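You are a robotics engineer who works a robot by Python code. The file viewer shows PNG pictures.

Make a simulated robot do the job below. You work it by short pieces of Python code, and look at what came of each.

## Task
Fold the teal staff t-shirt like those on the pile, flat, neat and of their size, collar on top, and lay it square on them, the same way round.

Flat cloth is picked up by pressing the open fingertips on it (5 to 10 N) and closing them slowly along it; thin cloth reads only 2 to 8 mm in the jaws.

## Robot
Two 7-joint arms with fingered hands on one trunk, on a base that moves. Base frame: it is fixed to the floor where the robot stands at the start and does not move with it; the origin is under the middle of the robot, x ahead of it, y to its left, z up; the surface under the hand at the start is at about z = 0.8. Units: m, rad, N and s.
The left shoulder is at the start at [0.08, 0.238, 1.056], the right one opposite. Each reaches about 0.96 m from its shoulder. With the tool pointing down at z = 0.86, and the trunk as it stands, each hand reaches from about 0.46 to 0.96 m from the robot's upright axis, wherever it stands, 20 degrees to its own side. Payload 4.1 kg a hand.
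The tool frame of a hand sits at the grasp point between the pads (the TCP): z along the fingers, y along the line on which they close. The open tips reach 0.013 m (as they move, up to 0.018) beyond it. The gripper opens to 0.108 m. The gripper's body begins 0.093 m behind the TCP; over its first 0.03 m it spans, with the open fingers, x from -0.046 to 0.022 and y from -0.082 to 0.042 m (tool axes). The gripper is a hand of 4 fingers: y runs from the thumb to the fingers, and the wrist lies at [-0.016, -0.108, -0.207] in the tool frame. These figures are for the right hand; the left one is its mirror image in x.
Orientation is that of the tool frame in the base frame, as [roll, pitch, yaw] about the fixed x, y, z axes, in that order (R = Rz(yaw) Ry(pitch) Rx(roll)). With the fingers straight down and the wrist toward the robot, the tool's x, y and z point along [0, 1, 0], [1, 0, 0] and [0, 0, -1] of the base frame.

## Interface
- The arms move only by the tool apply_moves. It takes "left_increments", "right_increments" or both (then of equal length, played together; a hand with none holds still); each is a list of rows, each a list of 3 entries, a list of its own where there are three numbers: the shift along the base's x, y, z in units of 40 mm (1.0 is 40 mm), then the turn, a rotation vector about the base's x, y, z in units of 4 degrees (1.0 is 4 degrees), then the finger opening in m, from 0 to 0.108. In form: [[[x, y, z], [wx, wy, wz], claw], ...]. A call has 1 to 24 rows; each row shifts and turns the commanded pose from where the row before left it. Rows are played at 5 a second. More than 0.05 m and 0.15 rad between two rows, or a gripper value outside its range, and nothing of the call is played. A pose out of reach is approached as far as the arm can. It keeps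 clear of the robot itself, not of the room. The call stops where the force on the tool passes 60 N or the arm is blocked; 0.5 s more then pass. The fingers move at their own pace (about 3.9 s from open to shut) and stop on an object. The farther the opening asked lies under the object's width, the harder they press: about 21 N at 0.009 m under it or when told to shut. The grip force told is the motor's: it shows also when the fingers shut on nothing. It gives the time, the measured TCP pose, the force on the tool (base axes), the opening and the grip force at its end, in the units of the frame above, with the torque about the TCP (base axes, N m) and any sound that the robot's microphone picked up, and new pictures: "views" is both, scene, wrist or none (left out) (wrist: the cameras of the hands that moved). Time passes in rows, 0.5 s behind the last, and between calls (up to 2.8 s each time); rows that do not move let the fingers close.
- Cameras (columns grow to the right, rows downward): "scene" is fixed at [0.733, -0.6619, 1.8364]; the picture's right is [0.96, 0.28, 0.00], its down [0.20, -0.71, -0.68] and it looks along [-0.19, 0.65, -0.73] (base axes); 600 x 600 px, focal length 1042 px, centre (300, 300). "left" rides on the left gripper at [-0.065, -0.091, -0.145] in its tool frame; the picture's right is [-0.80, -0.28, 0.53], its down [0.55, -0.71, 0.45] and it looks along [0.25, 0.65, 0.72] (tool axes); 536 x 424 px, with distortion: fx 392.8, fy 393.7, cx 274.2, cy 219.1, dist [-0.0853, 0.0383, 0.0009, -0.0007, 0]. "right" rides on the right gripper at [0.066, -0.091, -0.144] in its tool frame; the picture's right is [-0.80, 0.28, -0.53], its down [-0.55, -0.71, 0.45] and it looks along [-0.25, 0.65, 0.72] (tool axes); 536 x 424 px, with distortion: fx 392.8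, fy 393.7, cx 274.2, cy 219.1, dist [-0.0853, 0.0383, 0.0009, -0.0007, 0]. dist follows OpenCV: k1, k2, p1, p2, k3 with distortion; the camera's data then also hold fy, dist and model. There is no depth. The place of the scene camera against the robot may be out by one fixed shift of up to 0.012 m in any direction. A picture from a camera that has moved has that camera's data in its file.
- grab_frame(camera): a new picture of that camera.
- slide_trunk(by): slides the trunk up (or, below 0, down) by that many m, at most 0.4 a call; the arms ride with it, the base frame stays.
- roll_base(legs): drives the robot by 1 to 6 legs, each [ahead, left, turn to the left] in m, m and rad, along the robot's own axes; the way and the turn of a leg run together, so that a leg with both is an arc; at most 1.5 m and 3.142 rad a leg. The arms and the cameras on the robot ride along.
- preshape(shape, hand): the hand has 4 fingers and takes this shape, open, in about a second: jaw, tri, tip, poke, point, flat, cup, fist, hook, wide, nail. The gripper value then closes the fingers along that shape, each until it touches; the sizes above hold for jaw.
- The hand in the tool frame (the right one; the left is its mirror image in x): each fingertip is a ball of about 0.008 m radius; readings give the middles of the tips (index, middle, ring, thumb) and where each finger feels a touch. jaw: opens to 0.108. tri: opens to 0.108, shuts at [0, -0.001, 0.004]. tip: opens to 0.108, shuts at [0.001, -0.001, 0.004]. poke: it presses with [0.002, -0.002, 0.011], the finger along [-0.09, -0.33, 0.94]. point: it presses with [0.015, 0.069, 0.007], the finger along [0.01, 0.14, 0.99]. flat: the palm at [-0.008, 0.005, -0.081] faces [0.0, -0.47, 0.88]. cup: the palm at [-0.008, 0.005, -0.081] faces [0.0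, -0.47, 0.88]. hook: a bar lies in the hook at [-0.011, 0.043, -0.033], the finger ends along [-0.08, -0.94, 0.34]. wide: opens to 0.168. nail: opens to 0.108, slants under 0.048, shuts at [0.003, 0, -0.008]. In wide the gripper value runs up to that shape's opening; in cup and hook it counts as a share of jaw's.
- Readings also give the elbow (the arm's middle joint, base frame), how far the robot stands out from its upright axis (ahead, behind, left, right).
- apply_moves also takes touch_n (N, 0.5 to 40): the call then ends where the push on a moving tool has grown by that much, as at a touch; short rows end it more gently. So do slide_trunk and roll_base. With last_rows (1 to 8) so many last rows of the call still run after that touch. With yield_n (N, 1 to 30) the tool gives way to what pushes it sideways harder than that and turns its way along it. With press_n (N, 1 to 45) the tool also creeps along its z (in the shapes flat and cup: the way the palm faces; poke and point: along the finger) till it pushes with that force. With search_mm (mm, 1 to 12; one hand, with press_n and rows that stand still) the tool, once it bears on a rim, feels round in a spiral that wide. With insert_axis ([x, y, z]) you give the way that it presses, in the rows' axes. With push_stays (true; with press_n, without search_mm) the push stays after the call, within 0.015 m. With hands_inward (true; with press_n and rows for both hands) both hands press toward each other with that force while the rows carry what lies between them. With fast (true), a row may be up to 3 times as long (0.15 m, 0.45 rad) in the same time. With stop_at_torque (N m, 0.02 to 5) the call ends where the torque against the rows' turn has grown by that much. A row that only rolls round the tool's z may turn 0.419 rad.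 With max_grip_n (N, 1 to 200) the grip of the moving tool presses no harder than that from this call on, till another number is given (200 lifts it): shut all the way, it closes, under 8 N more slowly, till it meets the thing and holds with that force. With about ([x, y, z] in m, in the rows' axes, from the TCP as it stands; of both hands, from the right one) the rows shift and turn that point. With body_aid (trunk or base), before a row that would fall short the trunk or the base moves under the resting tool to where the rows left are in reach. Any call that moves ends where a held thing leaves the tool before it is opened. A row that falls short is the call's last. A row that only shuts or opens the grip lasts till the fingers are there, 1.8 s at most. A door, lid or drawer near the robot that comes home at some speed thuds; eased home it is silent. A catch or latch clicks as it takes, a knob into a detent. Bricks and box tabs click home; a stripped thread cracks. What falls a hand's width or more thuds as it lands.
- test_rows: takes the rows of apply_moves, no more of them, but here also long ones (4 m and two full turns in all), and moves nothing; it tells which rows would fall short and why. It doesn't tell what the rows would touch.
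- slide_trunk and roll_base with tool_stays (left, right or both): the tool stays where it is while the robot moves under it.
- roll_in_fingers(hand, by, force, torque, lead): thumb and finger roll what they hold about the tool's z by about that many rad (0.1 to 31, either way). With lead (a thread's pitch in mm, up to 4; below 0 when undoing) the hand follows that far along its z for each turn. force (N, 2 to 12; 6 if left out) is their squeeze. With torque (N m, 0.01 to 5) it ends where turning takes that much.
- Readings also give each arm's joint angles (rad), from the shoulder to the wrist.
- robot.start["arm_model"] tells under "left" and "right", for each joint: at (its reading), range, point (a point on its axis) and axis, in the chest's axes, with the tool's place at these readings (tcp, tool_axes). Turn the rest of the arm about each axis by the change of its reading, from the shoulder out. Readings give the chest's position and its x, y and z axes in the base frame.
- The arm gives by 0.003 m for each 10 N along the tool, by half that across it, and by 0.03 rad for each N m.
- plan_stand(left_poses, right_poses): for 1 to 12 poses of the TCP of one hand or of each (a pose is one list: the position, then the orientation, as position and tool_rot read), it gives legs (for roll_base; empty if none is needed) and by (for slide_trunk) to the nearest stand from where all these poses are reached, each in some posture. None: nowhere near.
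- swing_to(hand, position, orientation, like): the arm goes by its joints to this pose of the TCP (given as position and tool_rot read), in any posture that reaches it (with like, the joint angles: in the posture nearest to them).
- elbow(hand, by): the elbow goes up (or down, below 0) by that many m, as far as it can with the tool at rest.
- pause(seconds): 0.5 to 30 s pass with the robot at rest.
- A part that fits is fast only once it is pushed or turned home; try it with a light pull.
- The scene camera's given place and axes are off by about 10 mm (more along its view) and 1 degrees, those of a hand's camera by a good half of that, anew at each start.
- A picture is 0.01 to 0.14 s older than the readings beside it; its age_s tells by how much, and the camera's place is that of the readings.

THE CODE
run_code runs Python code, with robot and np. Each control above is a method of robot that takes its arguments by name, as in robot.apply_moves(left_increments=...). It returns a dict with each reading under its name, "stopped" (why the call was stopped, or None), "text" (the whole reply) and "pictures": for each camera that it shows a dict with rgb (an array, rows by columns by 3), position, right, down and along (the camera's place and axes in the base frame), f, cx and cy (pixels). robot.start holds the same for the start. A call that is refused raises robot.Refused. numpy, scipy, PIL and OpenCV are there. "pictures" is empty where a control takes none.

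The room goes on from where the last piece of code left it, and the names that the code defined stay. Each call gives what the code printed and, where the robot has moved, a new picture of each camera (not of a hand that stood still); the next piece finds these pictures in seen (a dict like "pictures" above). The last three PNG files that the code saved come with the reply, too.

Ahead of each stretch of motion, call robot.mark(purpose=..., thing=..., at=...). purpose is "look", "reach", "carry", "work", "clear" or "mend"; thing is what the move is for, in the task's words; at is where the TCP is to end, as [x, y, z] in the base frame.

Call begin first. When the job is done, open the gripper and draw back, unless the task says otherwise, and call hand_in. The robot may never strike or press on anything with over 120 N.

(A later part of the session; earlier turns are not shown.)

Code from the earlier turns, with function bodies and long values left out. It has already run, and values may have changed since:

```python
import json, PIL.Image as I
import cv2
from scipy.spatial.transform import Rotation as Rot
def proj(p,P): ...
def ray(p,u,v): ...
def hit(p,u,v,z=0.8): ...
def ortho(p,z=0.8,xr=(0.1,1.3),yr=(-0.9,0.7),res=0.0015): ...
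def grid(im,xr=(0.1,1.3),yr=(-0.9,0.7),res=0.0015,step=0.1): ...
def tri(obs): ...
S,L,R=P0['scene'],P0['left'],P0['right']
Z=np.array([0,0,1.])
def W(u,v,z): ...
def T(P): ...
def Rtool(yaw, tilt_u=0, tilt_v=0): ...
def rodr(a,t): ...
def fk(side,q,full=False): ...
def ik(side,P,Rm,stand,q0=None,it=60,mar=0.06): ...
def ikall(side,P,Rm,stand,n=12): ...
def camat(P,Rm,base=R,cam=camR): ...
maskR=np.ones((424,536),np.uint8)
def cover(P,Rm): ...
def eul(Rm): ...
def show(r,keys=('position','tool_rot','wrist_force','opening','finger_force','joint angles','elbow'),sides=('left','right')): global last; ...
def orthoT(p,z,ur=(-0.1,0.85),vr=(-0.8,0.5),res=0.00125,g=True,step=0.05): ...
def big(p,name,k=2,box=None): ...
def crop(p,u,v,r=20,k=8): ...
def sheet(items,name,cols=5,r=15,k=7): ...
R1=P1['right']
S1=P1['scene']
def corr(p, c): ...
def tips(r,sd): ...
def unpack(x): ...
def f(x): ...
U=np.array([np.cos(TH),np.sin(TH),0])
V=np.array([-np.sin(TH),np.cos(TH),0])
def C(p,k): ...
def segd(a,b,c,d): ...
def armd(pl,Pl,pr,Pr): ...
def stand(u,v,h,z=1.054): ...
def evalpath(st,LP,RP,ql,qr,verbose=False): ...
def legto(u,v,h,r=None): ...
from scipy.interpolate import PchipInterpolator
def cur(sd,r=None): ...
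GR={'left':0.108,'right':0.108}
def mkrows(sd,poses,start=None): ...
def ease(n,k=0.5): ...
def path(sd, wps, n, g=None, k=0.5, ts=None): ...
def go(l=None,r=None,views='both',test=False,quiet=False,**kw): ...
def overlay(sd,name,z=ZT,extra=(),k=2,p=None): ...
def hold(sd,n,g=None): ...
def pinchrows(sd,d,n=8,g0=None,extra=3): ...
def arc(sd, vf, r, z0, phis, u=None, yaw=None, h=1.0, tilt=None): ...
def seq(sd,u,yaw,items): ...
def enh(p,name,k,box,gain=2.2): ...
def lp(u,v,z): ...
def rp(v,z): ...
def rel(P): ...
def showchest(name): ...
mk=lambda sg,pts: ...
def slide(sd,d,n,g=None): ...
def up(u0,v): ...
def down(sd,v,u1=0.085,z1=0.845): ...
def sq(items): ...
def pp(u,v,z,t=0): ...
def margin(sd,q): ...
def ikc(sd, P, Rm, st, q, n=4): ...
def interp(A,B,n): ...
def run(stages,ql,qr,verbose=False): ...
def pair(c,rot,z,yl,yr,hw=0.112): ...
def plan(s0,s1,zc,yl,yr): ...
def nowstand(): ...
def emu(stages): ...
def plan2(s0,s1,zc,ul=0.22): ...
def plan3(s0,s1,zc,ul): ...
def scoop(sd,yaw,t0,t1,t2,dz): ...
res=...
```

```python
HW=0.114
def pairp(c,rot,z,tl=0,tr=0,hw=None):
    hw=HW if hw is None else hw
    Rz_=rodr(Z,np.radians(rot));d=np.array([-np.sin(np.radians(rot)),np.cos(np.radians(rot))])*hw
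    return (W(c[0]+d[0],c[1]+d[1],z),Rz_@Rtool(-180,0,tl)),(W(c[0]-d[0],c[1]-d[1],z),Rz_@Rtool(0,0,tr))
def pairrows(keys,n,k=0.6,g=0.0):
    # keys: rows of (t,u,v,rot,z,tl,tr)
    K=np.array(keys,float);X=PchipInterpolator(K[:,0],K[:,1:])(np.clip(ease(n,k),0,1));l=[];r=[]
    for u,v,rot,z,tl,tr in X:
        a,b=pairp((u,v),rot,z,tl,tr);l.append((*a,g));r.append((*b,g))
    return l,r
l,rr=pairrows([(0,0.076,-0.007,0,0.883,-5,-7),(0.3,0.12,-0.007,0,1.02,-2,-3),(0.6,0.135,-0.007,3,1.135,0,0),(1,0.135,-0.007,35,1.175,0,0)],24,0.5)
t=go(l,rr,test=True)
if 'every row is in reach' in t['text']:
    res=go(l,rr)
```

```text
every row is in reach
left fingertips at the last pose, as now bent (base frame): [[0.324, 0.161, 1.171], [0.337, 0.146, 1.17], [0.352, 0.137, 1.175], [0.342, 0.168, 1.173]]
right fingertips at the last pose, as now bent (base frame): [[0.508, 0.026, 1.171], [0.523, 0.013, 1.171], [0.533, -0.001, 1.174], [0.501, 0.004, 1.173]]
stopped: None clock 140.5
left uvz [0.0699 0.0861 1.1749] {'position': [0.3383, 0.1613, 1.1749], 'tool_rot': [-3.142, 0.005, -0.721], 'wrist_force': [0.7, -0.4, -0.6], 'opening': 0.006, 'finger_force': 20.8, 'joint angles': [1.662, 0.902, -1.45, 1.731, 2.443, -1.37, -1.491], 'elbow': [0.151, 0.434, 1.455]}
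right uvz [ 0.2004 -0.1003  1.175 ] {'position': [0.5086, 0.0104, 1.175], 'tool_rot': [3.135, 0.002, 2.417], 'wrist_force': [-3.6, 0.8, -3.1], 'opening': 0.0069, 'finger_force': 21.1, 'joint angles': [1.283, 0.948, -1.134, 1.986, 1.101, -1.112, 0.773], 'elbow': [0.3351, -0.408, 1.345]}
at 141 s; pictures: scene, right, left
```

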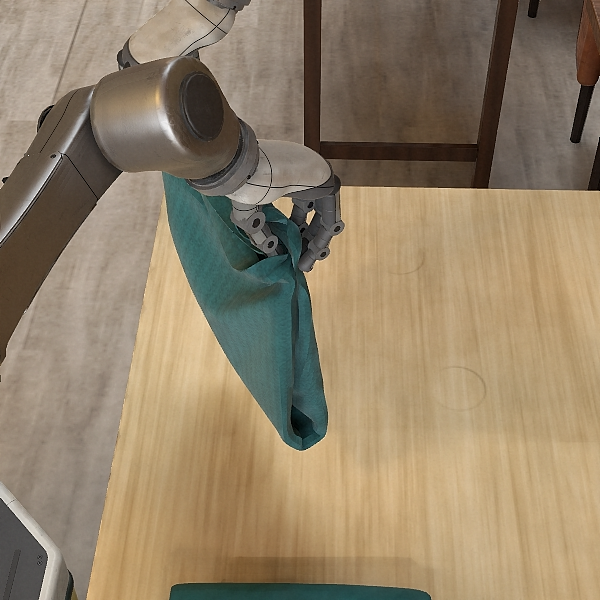

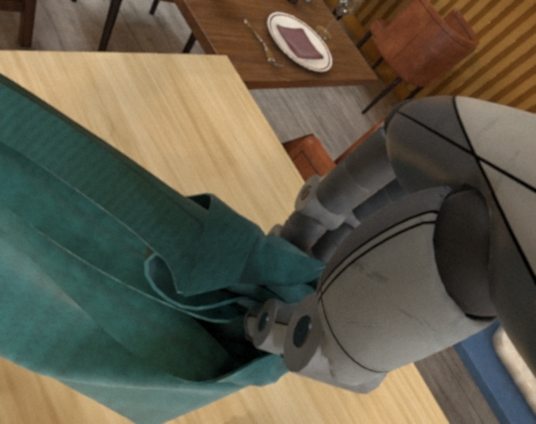

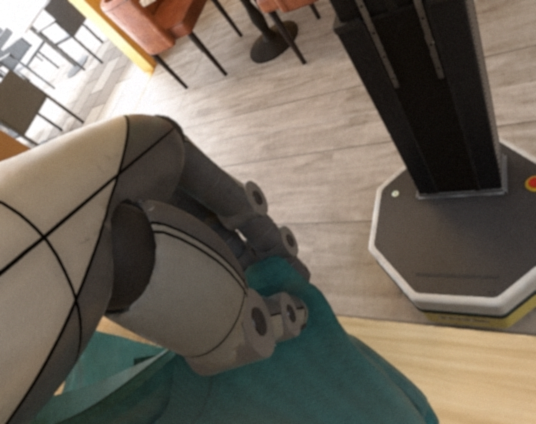

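```python
Ss=C(seen['scene'],'s')
for z_ in(0.86,0.88,0.9,0.92): print(z_,np.round(T(hit(Ss,305,450,z_)),3))
def ride(s1):
    s0=nowstand();st=stand(*s1,s0[3]);A=rodr(Z,st[2]-s0[2])
    return [(A@(cur(sd)[0]-[s0[0],s0[1],0])+[st[0],st[1],0],A@cur(sd)[1]) for sd in('left','right')]
for s1 in((-0.335,-0.45,20),(-0.32,-0.48,25),(-0.33,-0.42,22)):
    st=stand(*s1,nowstand()[3]);a,b=ride(s1);print(s1,'centre after ride',np.round(T((a[0]+b[0])/2),3))
    S_=[(st,a,b)]+[(st,*pairp((0.225,v),rot,z)) for v,rot,z in((-0.25,72,1.175),(-0.26,90,1.17),(-0.29,90,1.12),(-0.41,90,1.02),(-0.55,90,0.87),(-0.64,90,0.87))]
    print('   ',run(S_,np.array(last['left_joint angles']),np.array(last['right_joint angles'])),emu(S_))
```

```text
0.86 [ 0.222 -0.103  0.86 ]
0.88 [ 0.222 -0.117  0.88 ]
0.9 [ 0.223 -0.131  0.9  ]
0.92 [ 0.223 -0.145  0.92 ]
(-0.335, -0.45, 20) centre after ride [ 0.235 -0.24   1.175]
    [0.0, 0.233, 0.227, -0.897, 1.232] ['every row is in reach']
(-0.32, -0.48, 25) centre after ride [ 0.229 -0.222  1.175]
    [0.0, 0.227, 0.227, -0.92, 1.249] ['every row is in reach']
(-0.33, -0.42, 22) centre after ride [ 0.232 -0.191  1.175]
    [0.0, 0.103, 0.227, -0.879, 1.246] ['every row is in reach']
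at 141 s; pictures: scene
```

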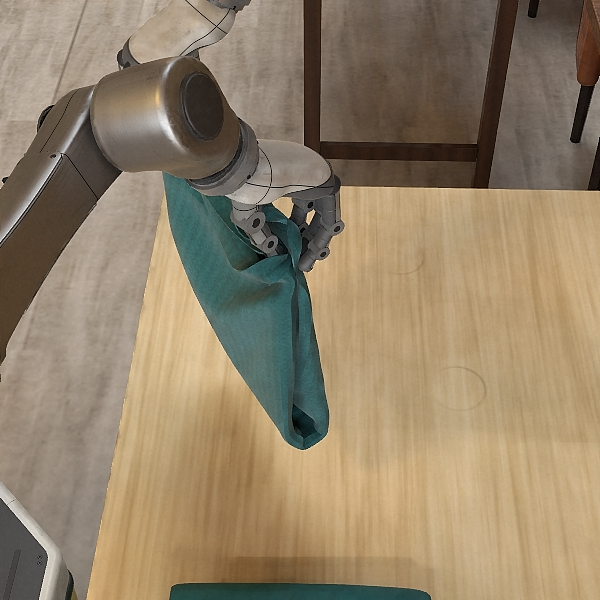

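```python
leg=legto(-0.335,-0.45,20);print(leg)
r=robot.roll_base(legs=[leg]);full=dict(last);full.update(r);show(full);print(r['robot x, y, heading'])
def pairnow():
    a,b=T(cur('left')[0]),T(cur('right')[0]);c=(a+b)/2;d=a-b
    return c[0],c[1],np.degrees(np.arctan2(-d[0],d[1])),c[2]
p_=pairnow();print(p_)
if r['stopped'] is None:
    l,rr=pairrows([(0,*p_,0,0),(1,0.223,-0.25,90,1.16,0,0)],12,0.9)
    t=go(l,rr,test=True)
    if 'every row is in reach' in t['text']: res=go(l,rr)
```

```text
[0.058308216498438446, -0.4594472151983974, 0.34778222432061723]
stopped: None clock 144.6
left uvz [ 0.1418 -0.1764  1.1747] {'position': [0.4693, -0.0773, 1.1747], 'tool_rot': [3.14, 0.005, -0.373], 'wrist_force': [-1.2, -0.3, -2.0], 'opening': 0.0057, 'finger_force': 21.3, 'joint angles': [1.662, 0.902, -1.45, 1.731, 2.443, -1.37, -1.491], 'elbow': [0.2, 0.115, 1.455]}
right uvz [ 0.3282 -0.3069  1.1749] {'position': [0.6809, -0.1608, 1.1749], 'tool_rot': [3.135, 0.002, 2.766], 'wrist_force': [-4.1, -3.2, -1.4], 'opening': 0.0048, 'finger_force': 20.9, 'joint angles': [1.283, 0.948, -1.134, 1.988, 1.101, -1.112, 0.773], 'elbow': [0.661, -0.613, 1.344]}
[0.0697, -0.4565, 0.586]
(np.float64(0.23500226418339476), np.float64(-0.24165233741116543), np.float64(55.0169317512657), np.float64(1.1748))
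every row is in reach
left fingertips at the last pose, as now bent (base frame): [[0.447, -0.168, 1.156], [0.466, -0.167, 1.155], [0.483, -0.16, 1.16], [0.452, -0.15, 1.158]]
right fingertips at the last pose, as now bent (base frame): [[0.665, -0.094, 1.155], [0.682, -0.09, 1.155], [0.7, -0.091, 1.159], [0.676, -0.112, 1.158]]
stopped: None clock 147.6
left uvz [ 0.1087 -0.2497  1.1601] {'position': [0.4541, -0.1563, 1.1601], 'tool_rot': [-3.138, -0.002, 0.234], 'wrist_force': [-0.2, 0.5, -0.4], 'opening': 0.0054, 'finger_force': 20.7, 'joint angles': [1.803, 0.995, -1.658, 2.142, 2.244, -0.698, -0.766], 'elbow': [0.17, 0.115, 1.501]}
right uvz [ 0.3362 -0.2493  1.1599] {'position': [0.6753, -0.103, 1.1599], 'tool_rot': [3.142, -0.005, -2.908], 'wrist_force': [-2.9, -3.6, -1.2], 'opening': 0.0048, 'finger_force': 21.3, 'joint angles': [1.335, 0.778, -1.087, 1.642, 1.592, -1.042, -0.124], 'elbow': [0.657, -0.546, 1.339]}
at 148 s; pictures: scene, right, left
```

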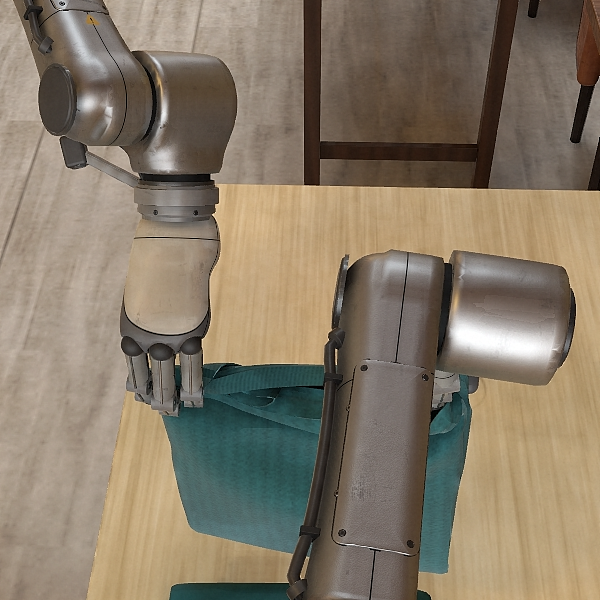

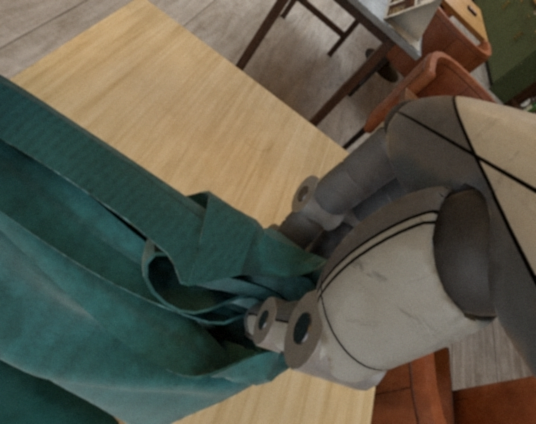

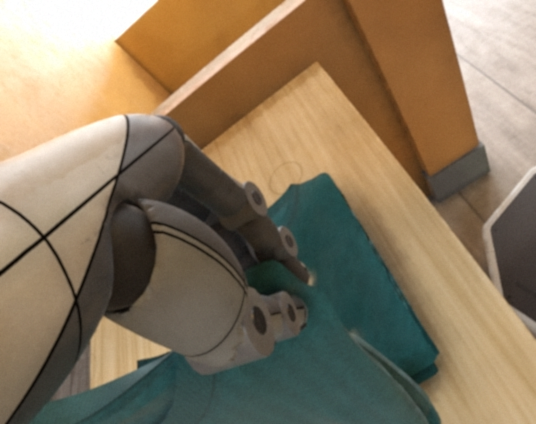

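```python
def grab(c): return robot.grab_frame(camera=c)['pictures'][c]
Sn=grab('scene');Ln=grab('left');Ss=C(Sn,'s');Ls=C(Ln,'l');big(Sn,'s.png',2,(100,340,520,600));big(Ln,'l.png',2)
print('skirting',np.round(T(hit(Ls,433,201,0)),2),np.round(T(hit(Ls,490,170,0)),2),'table corner',np.round(T(hit(Ls,317,62,0.8)),3),'base',np.round(T(hit(Ls,483,226,0.28)),2))
for px in((190,529),(447,573),(290,553)):
    print(px,[np.round(T(hit(Ss,*px,z_)),3) for z_ in(0.87,0.89,0.91)])
for n_,a,b in(('pile near shoulder',(327,173),(160,360)),('near neck',(291,184),(214,359))):
    X,e=tri([(Ls,*a),(C(R1,'r'),*b)]);print(n_,np.round(T(X),3),e)
X,e=tri([(Ls,437,350),(C(R1,'r'),53,131),(Ss,172.5,584.3)]);print('near nose corner',np.round(T(X),3),e)
```

```text
skirting [-0.1  -0.97  0.  ] [-0.32 -0.95  0.  ] table corner [-0.009 -0.931  0.8  ] base [-0.13 -0.65  0.28]
(190, 529) [array([ 0.103, -0.215,  0.87 ]), array([ 0.106, -0.227,  0.89 ]), array([ 0.109, -0.239,  0.91 ])]
(447, 573) [array([ 0.373, -0.258,  0.87 ]), array([ 0.37 , -0.269,  0.89 ]), array([ 0.368, -0.28 ,  0.91 ])]
(290, 553) [array([ 0.211, -0.24 ,  0.87 ]), array([ 0.212, -0.252,  0.89 ]), array([ 0.212, -0.263,  0.91 ])]
pile near shoulder [ 0.09  -0.597  0.843] [array([ 1.4, -0.3]), array([ 2. , -0.6])]
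near neck [ 0.153 -0.629  0.838] [array([ 1.2, -0.1]), array([ 1.5, -0.5])]
near nose corner [ 0.086 -0.276  0.857] [array([-0.9,  3. ]), array([ 1.6, -0.8]), array([-4.5,  2.3])]
at 148 s; pictures: s.png, l.png
```

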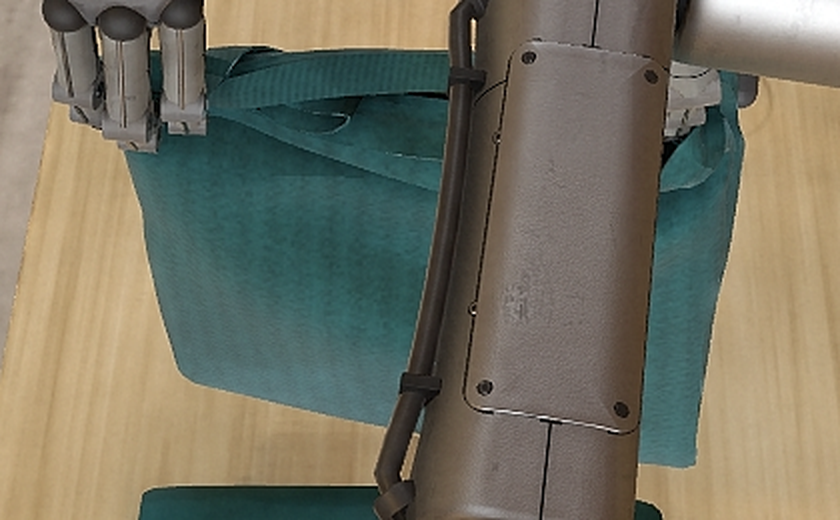

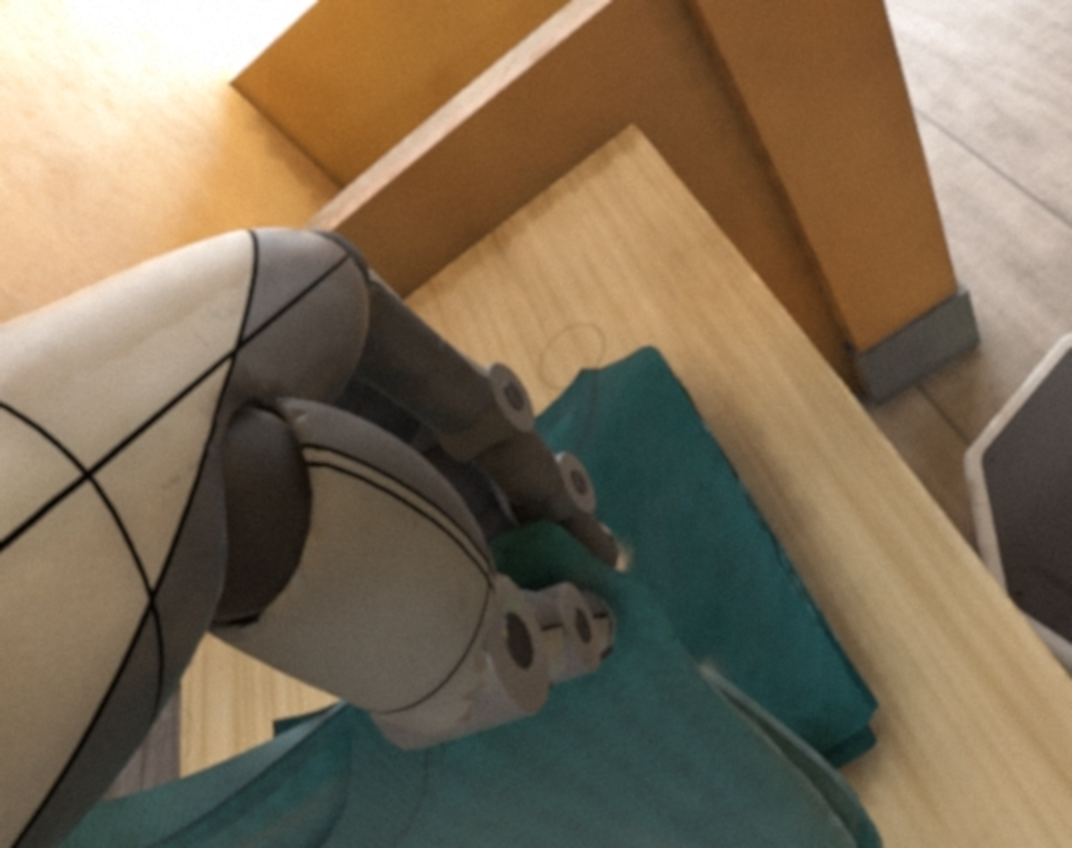

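```python
def hitv(p,u,v,vv):
    d=ray(p,u,v);s=(vv-T(p['position'])[1])/(d@V);return np.round(T(p['position']+d*s),2)
print('sill',hitv(Ls,160,115,-0.99),hitv(Ls,300,5,-0.99))
r=robot.pause(seconds=1.0);full=dict(last);full.update(r);last=full;print(r['clock'])
Sn=grab('scene');Ss=C(Sn,'s');big(Sn,'s.png',2,(100,340,520,600))
```

```text
sill [ 0.35 -0.99  0.91] [-0.05 -0.99  0.9 ]
149.2
at 149 s; pictures: scene, s.png
```

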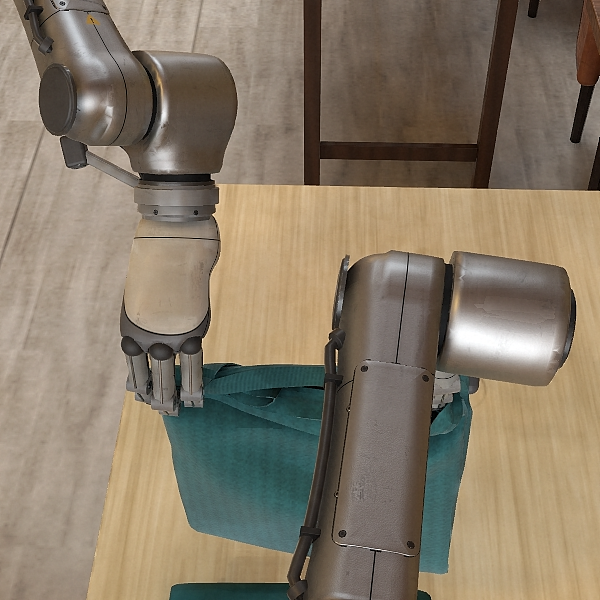

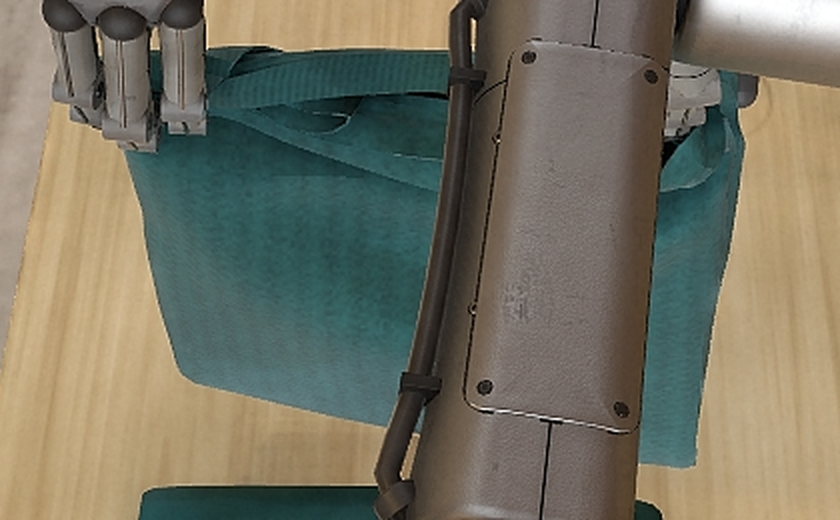

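```python
p_=pairnow()
keys=[(0,*p_,0,0),(0.16,0.222,-0.256,90,1.118,0,0),(0.36,0.221,-0.33,90,1.072,0,0),(0.6,0.221,-0.41,90,1.012,-1,-1),(0.82,0.221,-0.478,90,0.945,-3,-3),(1,0.221,-0.515,90,0.895,-4,-5)]
l,rr=pairrows(keys,24,0.5)
q=np.array(last['right_joint angles']);ev=[]
for P,Rm,g in rr: q,e,pts=ik('right',P,Rm,nowstand(),q);ev.append(T(pts[3]))
print('elbow',np.round(ev[-1],2))
t=go(l,rr,test=True)
if 'every row is in reach' in t['text'] and ev[-1][1]>-0.88:
    res=go(l,rr);print(np.round(T(res['right_elbow']),3))
```

```text
elbow [ 0.12 -0.86  1.22]
every row is in reach
left fingertips at the last pose, as now bent (base frame): [[0.507, -0.427, 0.89], [0.526, -0.425, 0.889], [0.543, -0.418, 0.894], [0.512, -0.408, 0.894]]
right fingertips at the last pose, as now bent (base frame): [[0.724, -0.352, 0.892], [0.742, -0.347, 0.892], [0.76, -0.35, 0.895], [0.736, -0.37, 0.893]]
stopped: None clock 155.9
left uvz [ 0.1067 -0.5162  0.8955] {'position': [0.5142, -0.4159, 0.8955], 'tool_rot': [-3.081, 0.003, 0.234], 'wrist_force': [-0.3, 1.4, -0.4], 'opening': 0.0054, 'finger_force': 20.7, 'joint angles': [1.169, 0.187, -1.597, 1.754, 1.147, -0.791, -0.089], 'elbow': [0.32, -0.041, 1.193]}
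right uvz [ 0.3349 -0.5157  0.896 ] {'position': [0.736, -0.3624, 0.896], 'tool_rot': [3.054, 0.004, -2.904], 'wrist_force': [-2.7, -0.9, 0.2], 'opening': 0.0048, 'finger_force': 21.1, 'joint angles': [0.719, 1.105, -1.047, 1.682, 1.766, -0.695, -0.827], 'elbow': [0.609, -0.752, 1.23]}
[ 0.121 -0.865  1.23 ]
at 156 s; pictures: scene, right, left
```

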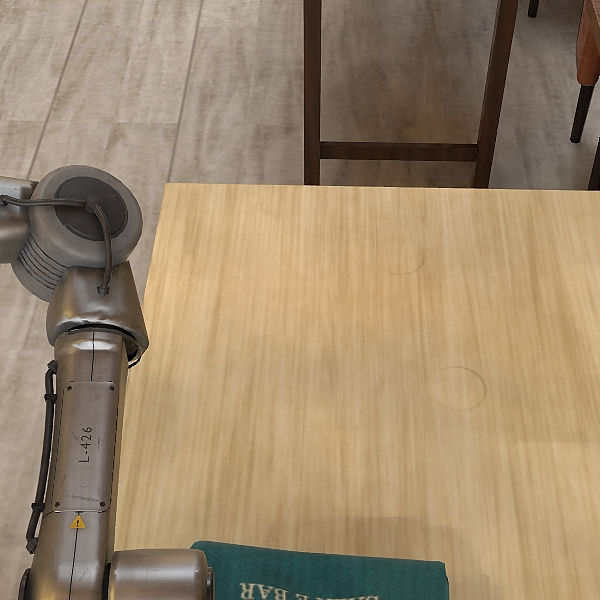

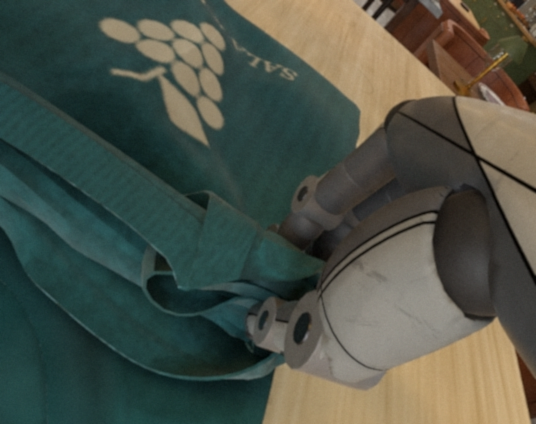

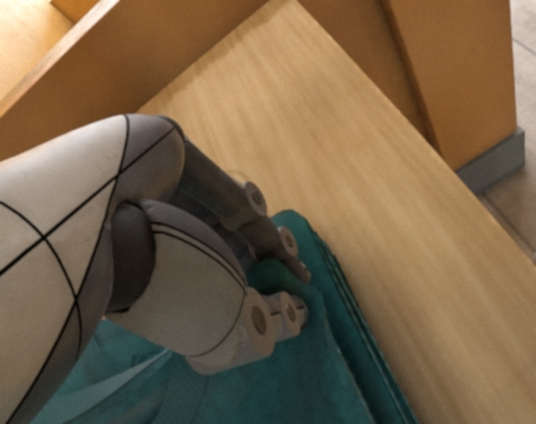

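```python
Ss=C(seen['scene'],'s');Ls=C(seen['left'],'l');Rs=C(seen['right'],'r')
for px in((192,546),(200,541),(330,553),(443,561),(448,575)): print(px,[np.round(T(hit(Ss,*px,z_)),3) for z_ in(0.86,0.875)])
a=np.array(orthoT(Ss,0.865,(0.0,0.45),(-0.4,-0.15),0.0006));b=np.array(orthoT(C(S1,'s'),0.845,(0.0,0.45),(-0.4,-0.15),0.0006))
I.fromarray(np.hstack([a,b])).save('sc.png')
orthoT(Ls,0.85,(0.0,0.45),(-0.7,-0.2),0.0006).save('l.png');orthoT(Rs,0.865,(0.0,0.45),(-0.7,-0.2),0.0006).save('r.png')
X,e=tri([(Rs,292,75),(Ss,374,599)]);print(np.round(T(X),3),e)
```

```text
(192, 546) [array([ 0.106, -0.23 ,  0.86 ]), array([ 0.108, -0.238,  0.875])]
(200, 541) [array([ 0.114, -0.223,  0.86 ]), array([ 0.116, -0.232,  0.875])]
(330, 553) [array([ 0.252, -0.233,  0.86 ]), array([ 0.252, -0.242,  0.875])]
(443, 561) [array([ 0.371, -0.239,  0.86 ]), array([ 0.369, -0.247,  0.875])]
(448, 575) [array([ 0.375, -0.255,  0.86 ]), array([ 0.373, -0.263,  0.875])]
[ 0.297 -0.297  0.884] [array([0.5, 0.4]), array([-0.5, -0. ])]
at 156 s; pictures: sc.png, l.png, r.png
```

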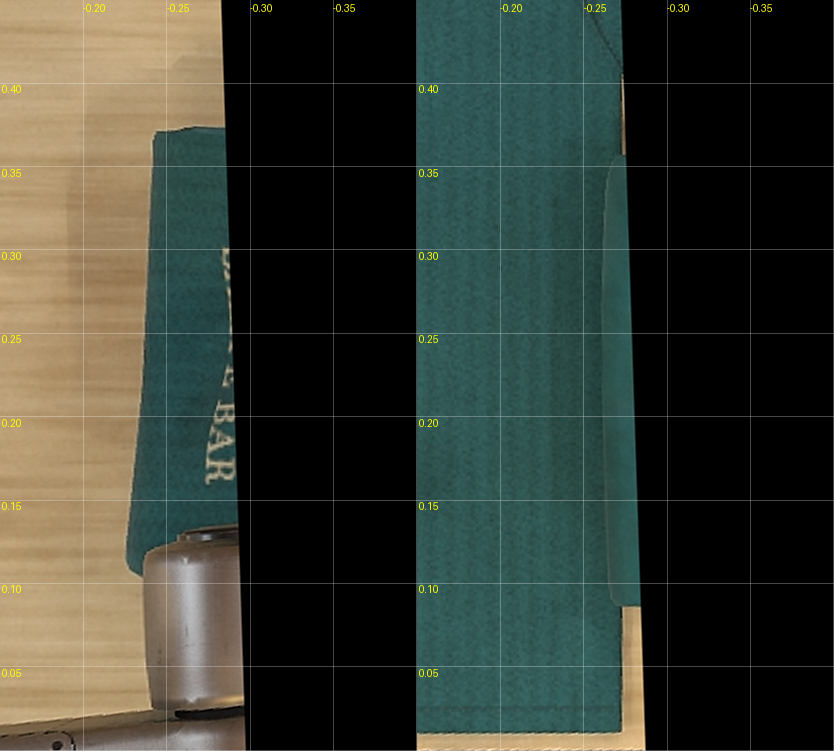

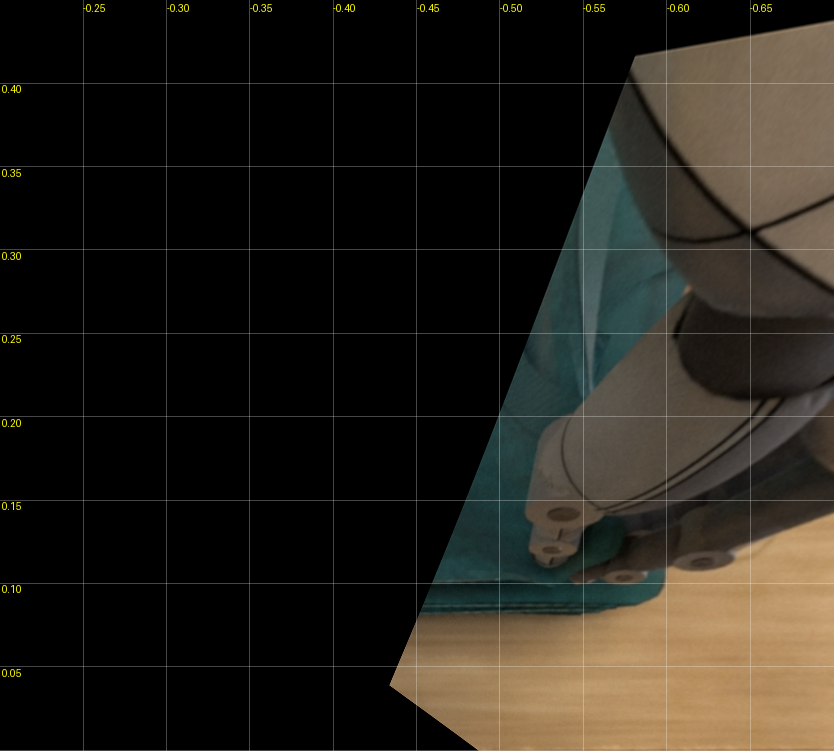

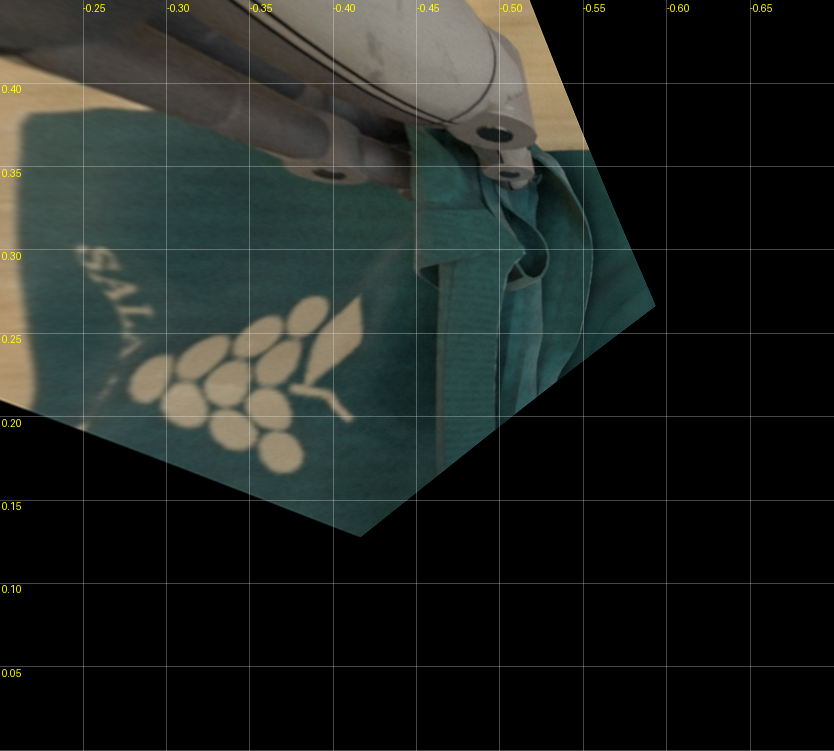

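```python
p_=pairnow()
l,rr=pairrows([(0,*p_,-4,-5),(0.7,0.2205,-0.540,93.8,0.884,-5,-6),(1,0.2205,-0.543,94.2,0.877,-6,-8)],9,0.7)
res=go(l,rr);print(np.round(T(res['right_elbow']),3))
Ss=C(res['pictures']['scene'],'s');Ls=C(res['pictures']['left'],'l');Rs=C(res['pictures']['right'],'r')
a=np.array(orthoT(Ss,0.872,(0.0,0.45),(-0.4,-0.15),0.0006));b=np.array(orthoT(C(S1,'s'),0.845,(0.0,0.45),(-0.4,-0.15),0.0006))
I.fromarray(np.hstack([a,b])).save('sc.png')
```

```text
stopped: None clock 158.6
left uvz [ 0.1067 -0.5511  0.8774] {'position': [0.5223, -0.4498, 0.8774], 'tool_rot': [-3.025, 0.0, 0.309], 'wrist_force': [-0.5, 1.9, 0.9], 'opening': 0.0054, 'finger_force': 20.7, 'joint angles': [1.148, 0.07, -1.616, 1.653, 1.051, -0.841, 0.042], 'elbow': [0.331, -0.083, 1.176]}
right uvz [ 0.3341 -0.5336  0.8801] {'position': [0.7394, -0.3799, 0.8801], 'tool_rot': [2.993, 0.002, -2.837], 'wrist_force': [-2.3, -1.1, 4.9], 'opening': 0.0036, 'finger_force': 21.2, 'joint angles': [0.653, 1.077, -0.953, 1.576, 1.932, -0.78, -1.096], 'elbow': [0.601, -0.755, 1.212]}
[ 0.112 -0.866  1.212]
at 159 s; pictures: scene, right, left, sc.png
```

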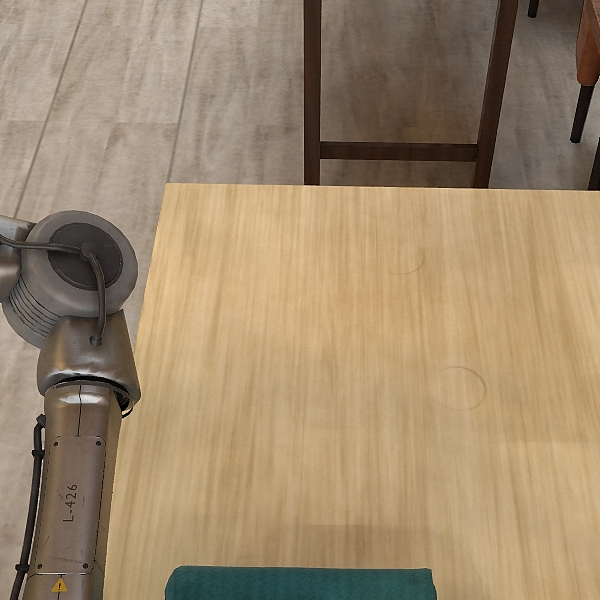

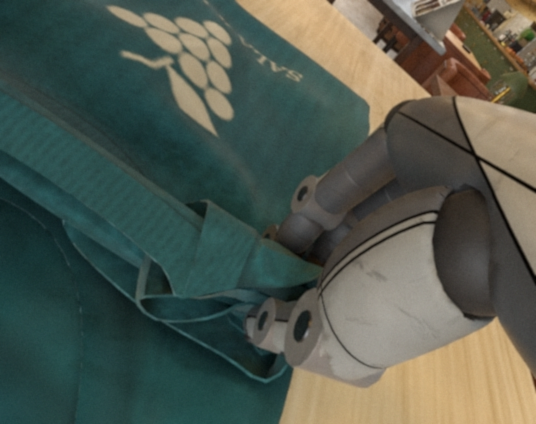

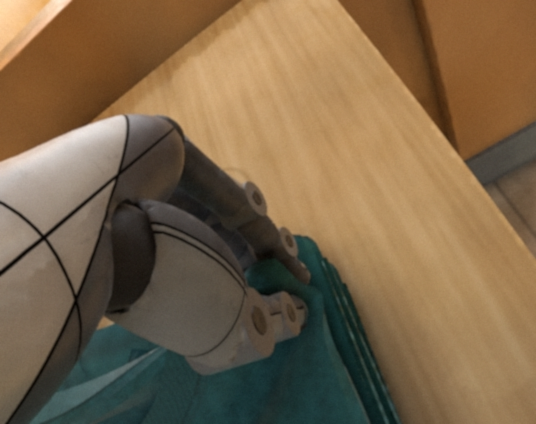

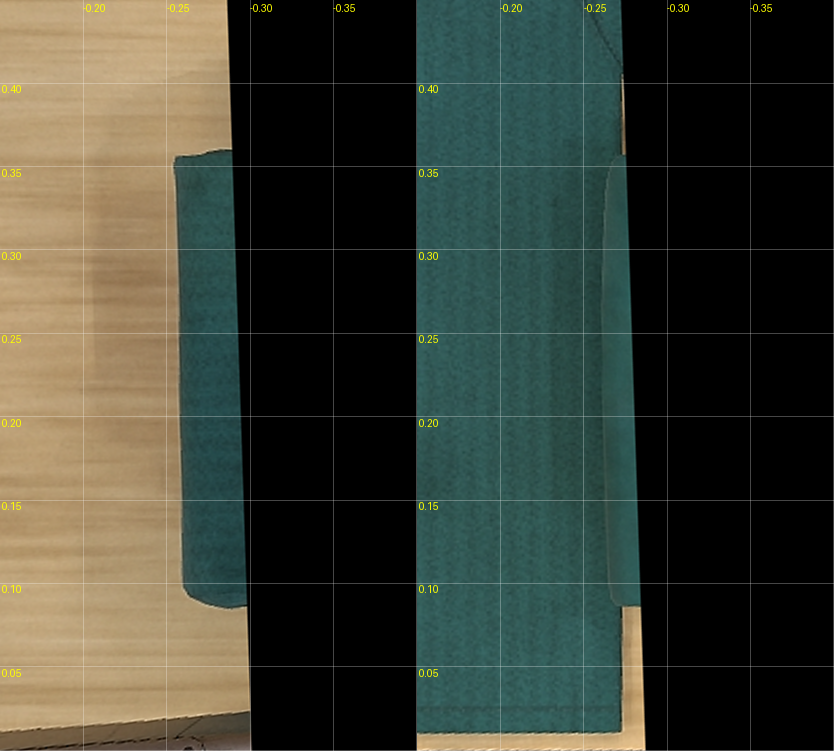

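```python
robot.mark(purpose='clear',thing='the folded t-shirt on the pile',at=W(0.107,-0.56,0.94).tolist())
def release(sd,t_add,dz):
    P,Rm=cur(sd);out=[];d=rodr(Z,np.radians(4))@(-V)
    for i in range(1,12):
        g=0.008+0.052*i/11;s=i/11
        out.append((P+d*0.026*s+Z*dz*min(1,2*s),rodr(U,np.radians(-t_add*s))@Rm,g))
    P2,R2,_=out[-1]
    for s in ease(7,0.6): out.append((P2+Z*0.06*s+d*0.008*np.sin(np.pi*s*0.8),R2,0.06))
    return out
l=release('left',2,0.0);rr=release('right',3,0.001)
print([np.round(T(l[10][0]+l[10][1]@np.array([0,y,0.004])),3) for y in(0.038,-0.038)],[np.round(T(rr[10][0]+rr[10][1]@np.array([0,y,0.004])),3) for y in(0.038,-0.038)])
t=go(l,rr,test=True)
if 'every row is in reach' in t['text']:
    res=go(l,rr);print(np.round(T(res['right_elbow']),3));big(res['pictures']['right'],'r.png');big(res['pictures']['left'],'l.png')
```

```text
[array([ 0.111, -0.614,  0.87 ]), array([ 0.106, -0.539,  0.877])] [array([ 0.333, -0.521,  0.881]), array([ 0.339, -0.597,  0.873])]
every row is in reach
left fingertips at the last pose, as now bent (base frame): [[0.525, -0.491, 0.932], [0.544, -0.488, 0.93], [0.56, -0.479, 0.936], [0.528, -0.473, 0.935]]
right fingertips at the last pose, as now bent (base frame): [[0.736, -0.402, 0.934], [0.754, -0.396, 0.934], [0.773, -0.396, 0.937], [0.75, -0.419, 0.934]]
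stopped: None clock 163.5
left uvz [ 0.1088 -0.5821  0.9361] {'position': [0.5315, -0.4795, 0.9361], 'tool_rot': [-3.063, 0.0, 0.307], 'wrist_force': [-1.6, 0.0, -0.5], 'opening': 0.0606, 'finger_force': 0.1, 'joint angles': [1.227, 0.051, -1.541, 1.71, 1.089, -0.88, 0.103], 'elbow': [0.348, -0.091, 1.203]}
right uvz [ 0.3355 -0.5656  0.9374] {'position': [0.7482, -0.4107, 0.9374], 'tool_rot': [3.051, -0.009, -2.834], 'wrist_force': [-3.6, -0.7, 0.2], 'opening': 0.0606, 'finger_force': 0.0, 'joint angles': [0.698, 1.211, -0.946, 1.695, 1.937, -0.838, -0.997], 'elbow': [0.604, -0.782, 1.257]}
[ 0.109 -0.893  1.257]
at 164 s; pictures: scene, right, left, r.png, l.png
```

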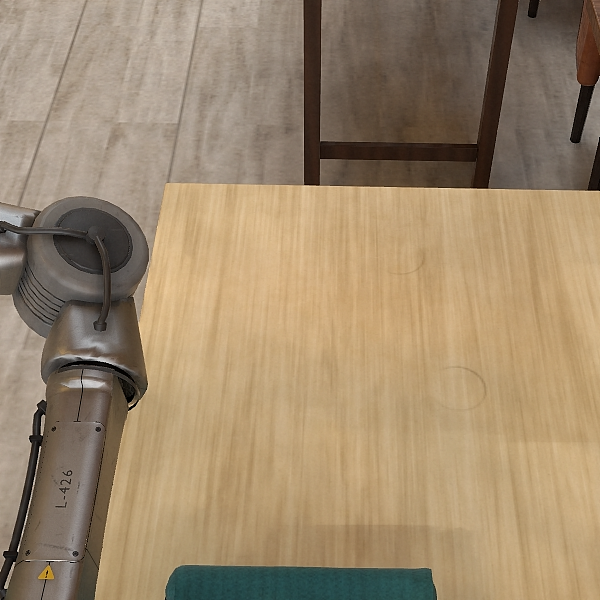

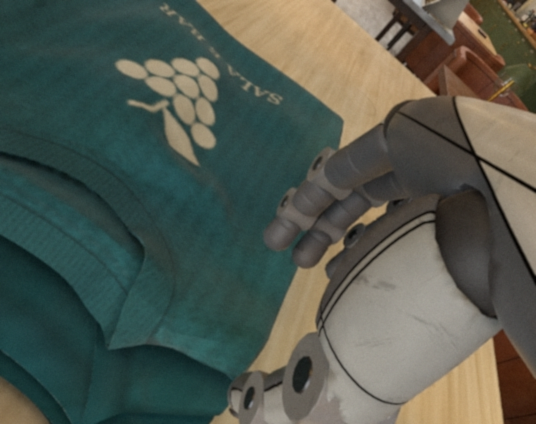

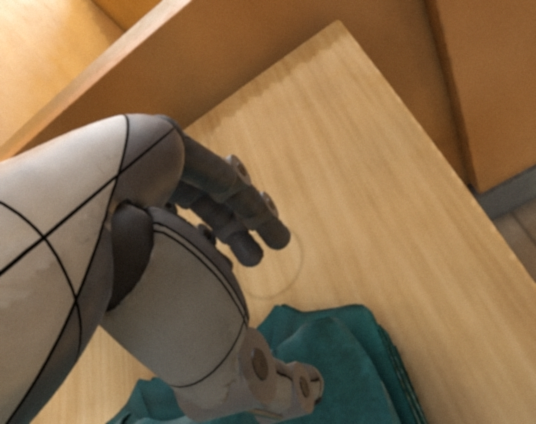

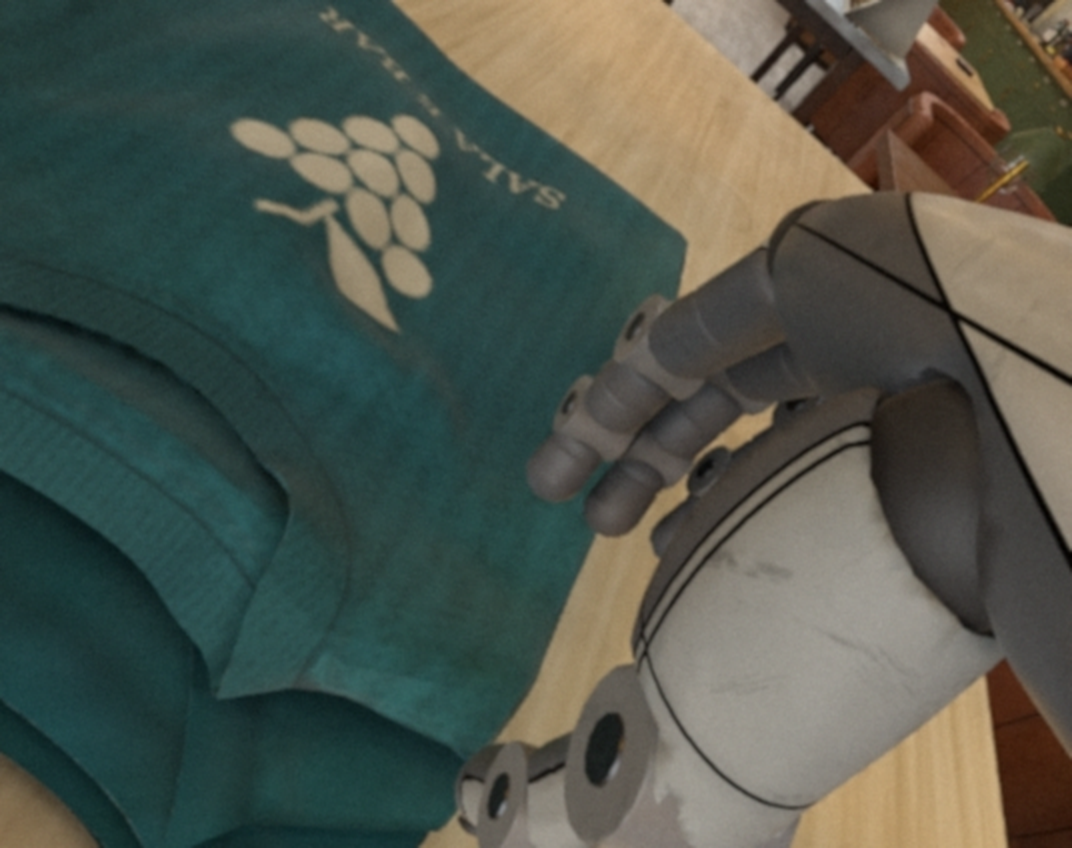

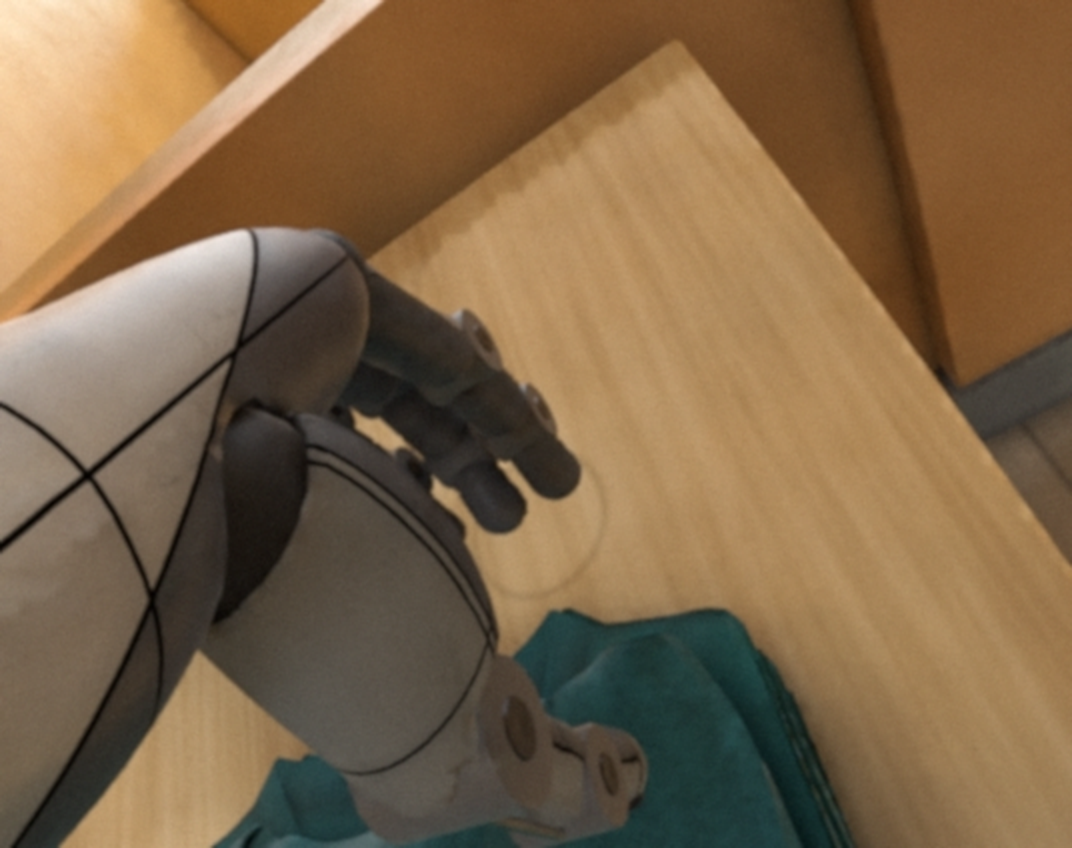

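```python
R2=C(seen['right'],'r');L2b=C(seen['left'],'l')
Rl0=Rot.from_euler('xyz',robot.start['left_tool_rot']).as_matrix();pl0=np.array(robot.start['left_position'])
camL={k:Rl0.T@L[k] for k in('right','down','along')};camL['position']=Rl0.T@(L['position']-pl0)
maskL=np.ones((424,536),np.uint8);cv2.fillPoly(maskL,[np.array([(0,160),(130,110),(185,120),(295,235),(250,290),(325,380),(320,424),(0,424)])],0)
uu,vv=np.meshgrid(np.linspace(0.07,0.38,9),np.linspace(-0.64,-0.26,9));pp_=np.array([W(a,b,0.88) for a,b in zip(uu.ravel(),vv.ravel())])
def cov(sd,P,Rm):
    p=camat(P,Rm) if sd=='right' else camat(P,Rm,L,camL);m=maskR if sd=='right' else maskL
    uv=np.nan_to_num(proj(p,pp_),nan=-5).astype(int);ok=(uv[:,0]>3)&(uv[:,0]<533)&(uv[:,1]>3)&(uv[:,1]<421)
    return sum(m[b,a] for (a,b),o in zip(uv,ok) if o)/len(pp_)
for sd,yaws,vr in(('right',(60,75,90),(-0.62,-0.5)),('left',(-90,-60,-45,-30),(-0.5,-0.15))):
    out=[]
    for yaw in yaws:
        for u in np.arange(0.0,0.45,0.05):
            for v in np.arange(vr[0],vr[1],0.04):
                for z in(1.0,1.06,1.12):
                    c=cov(sd,W(u,v,z),Rtool(yaw));out.append((round(c-0.3*np.linalg.norm(W(u,v,z)-cur(sd)[0]),2),round(c,2),yaw,round(u,2),round(v,2),z))
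    print(sd,[tuple(map(float,o)) for o in sorted(out)[::-1][:5]])
for z_ in(0.87,0.885,0.9): print(z_,'neck far',np.round(T(hit(R2,109,349,z_)),3),'shoulder far',np.round(T(hit(R2,232,378,z_)),3),'shoulder near',np.round(T(hit(L2b,333,317,z_)),3))
print('pile neck far',np.round(T(hit(R2,80,424,0.853)),3))
```

```text
right [(0.83, 0.91, 60.0, 0.15, -0.62, 1.12), (0.83, 0.9, 60.0, 0.2, -0.62, 1.12), (0.82, 0.88, 60.0, 0.2, -0.62, 1.06), (0.81, 0.88, 75.0, 0.25, -0.62, 1.12), (0.81, 0.88, 75.0, 0.2, -0.62, 1.12)]
left [(0.81, 0.94, -45.0, 0.1, -0.18, 1.12), (0.79, 0.93, -60.0, 0.15, -0.18, 1.12), (0.79, 0.91, -45.0, 0.1, -0.22, 1.12), (0.78, 0.93, -90.0, 0.3, -0.18, 1.12), (0.78, 0.91, -30.0, 0.0, -0.18, 1.12)]
0.87 neck far [ 0.29  -0.595  0.87 ] shoulder far [ 0.355 -0.573  0.87 ] shoulder near [ 0.106 -0.588  0.87 ]
0.885 neck far [ 0.289 -0.601  0.885] shoulder far [ 0.349 -0.581  0.885] shoulder near [ 0.102 -0.583  0.885]
0.9 neck far [ 0.289 -0.606  0.9  ] shoulder far [ 0.344 -0.588  0.9  ] shoulder near [ 0.097 -0.578  0.9  ]
pile neck far [ 0.299 -0.626  0.853]
at 164 s; pictures: none, as the robot has not moved
```

```python
def elbowpath(sd,poses):
    q=np.array(last[sd+'_joint angles']);o=[]
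    for P,Rm,g in poses: q,e,pts=ik(sd,P,Rm,nowstand(),q);o.append(T(pts[3]))
    return np.array(o)
for tgt,yaw in(((0.24,-0.60,1.08),68),((0.27,-0.57,1.09),70),((0.3,-0.56,1.1),75)):
    rr=path('right',[(W(*tgt),Rtool(yaw))],14,0.06);e=elbowpath('right',rr);print(tgt,round(cov('right',W(*tgt),Rtool(yaw)),2),np.round(e[-1],3),round(e[:,1].min(),3))
print(np.round(T(last['right_elbow']),3))
```

```text
(0.24, -0.6, 1.08) 0.8 [ 0.024 -0.973  1.393] -0.973
(0.27, -0.57, 1.09) 0.7 [ 0.056 -0.953  1.372] -0.953
(0.3, -0.56, 1.1) 0.67 [ 0.078 -0.935  1.364] -0.935
[ 0.109 -0.893  1.257]
at 164 s; pictures: none, as the robot has not moved
```

```python
tg=W(0.09,-0.24,1.07);print(cov('left',tg,Rtool(-45)))
robot.mark(purpose='look',thing='the folded t-shirt on the pile',at=tg.tolist())
l=path('left',[(W(0.10,-0.48,1.0),Rtool(-72)),(tg,Rtool(-45))],14,0.06)
t=go(l,None,test=True)
if 'every row is in reach' in t['text']:
    res=go(l,None);L3=C(res['pictures']['left'],'l');big(L3,'l.png',3,(200,60,536,424))
    orthoT(L3,0.878,(0.0,0.45),(-0.7,-0.2),0.0006).save('lo.png')
```

```text
0.8518518518518519
every row is in reach
left fingertips at the last pose, as now bent (base frame): [[0.462, -0.178, 1.066], [0.471, -0.162, 1.066], [0.481, -0.146, 1.07], [0.403, -0.127, 1.067]]
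stopped: None clock 166.8
left uvz [ 0.0898 -0.2388  1.0709] {'position': [0.4332, -0.15, 1.0709], 'tool_rot': [3.136, 0.003, 1.023], 'wrist_force': [-0.5, 0.5, -0.6], 'opening': 0.0606, 'finger_force': 0.1, 'joint angles': [1.021, 1.002, -1.236, 2.438, 0.906, -0.986, 0.592], 'elbow': [0.096, 0.156, 1.272]}
right uvz [ 0.3354 -0.5653  0.9375] {'position': [0.748, -0.4105, 0.9375], 'tool_rot': [3.051, -0.009, -2.834], 'wrist_force': [-3.2, -0.8, 0.2], 'opening': 0.0606, 'finger_force': 0.0, 'joint angles': [0.696, 1.21, -0.944, 1.688, 1.943, -0.84, -1.005], 'elbow': [0.603, -0.782, 1.257]}
at 167 s; pictures: scene, left, l.png, lo.png
```

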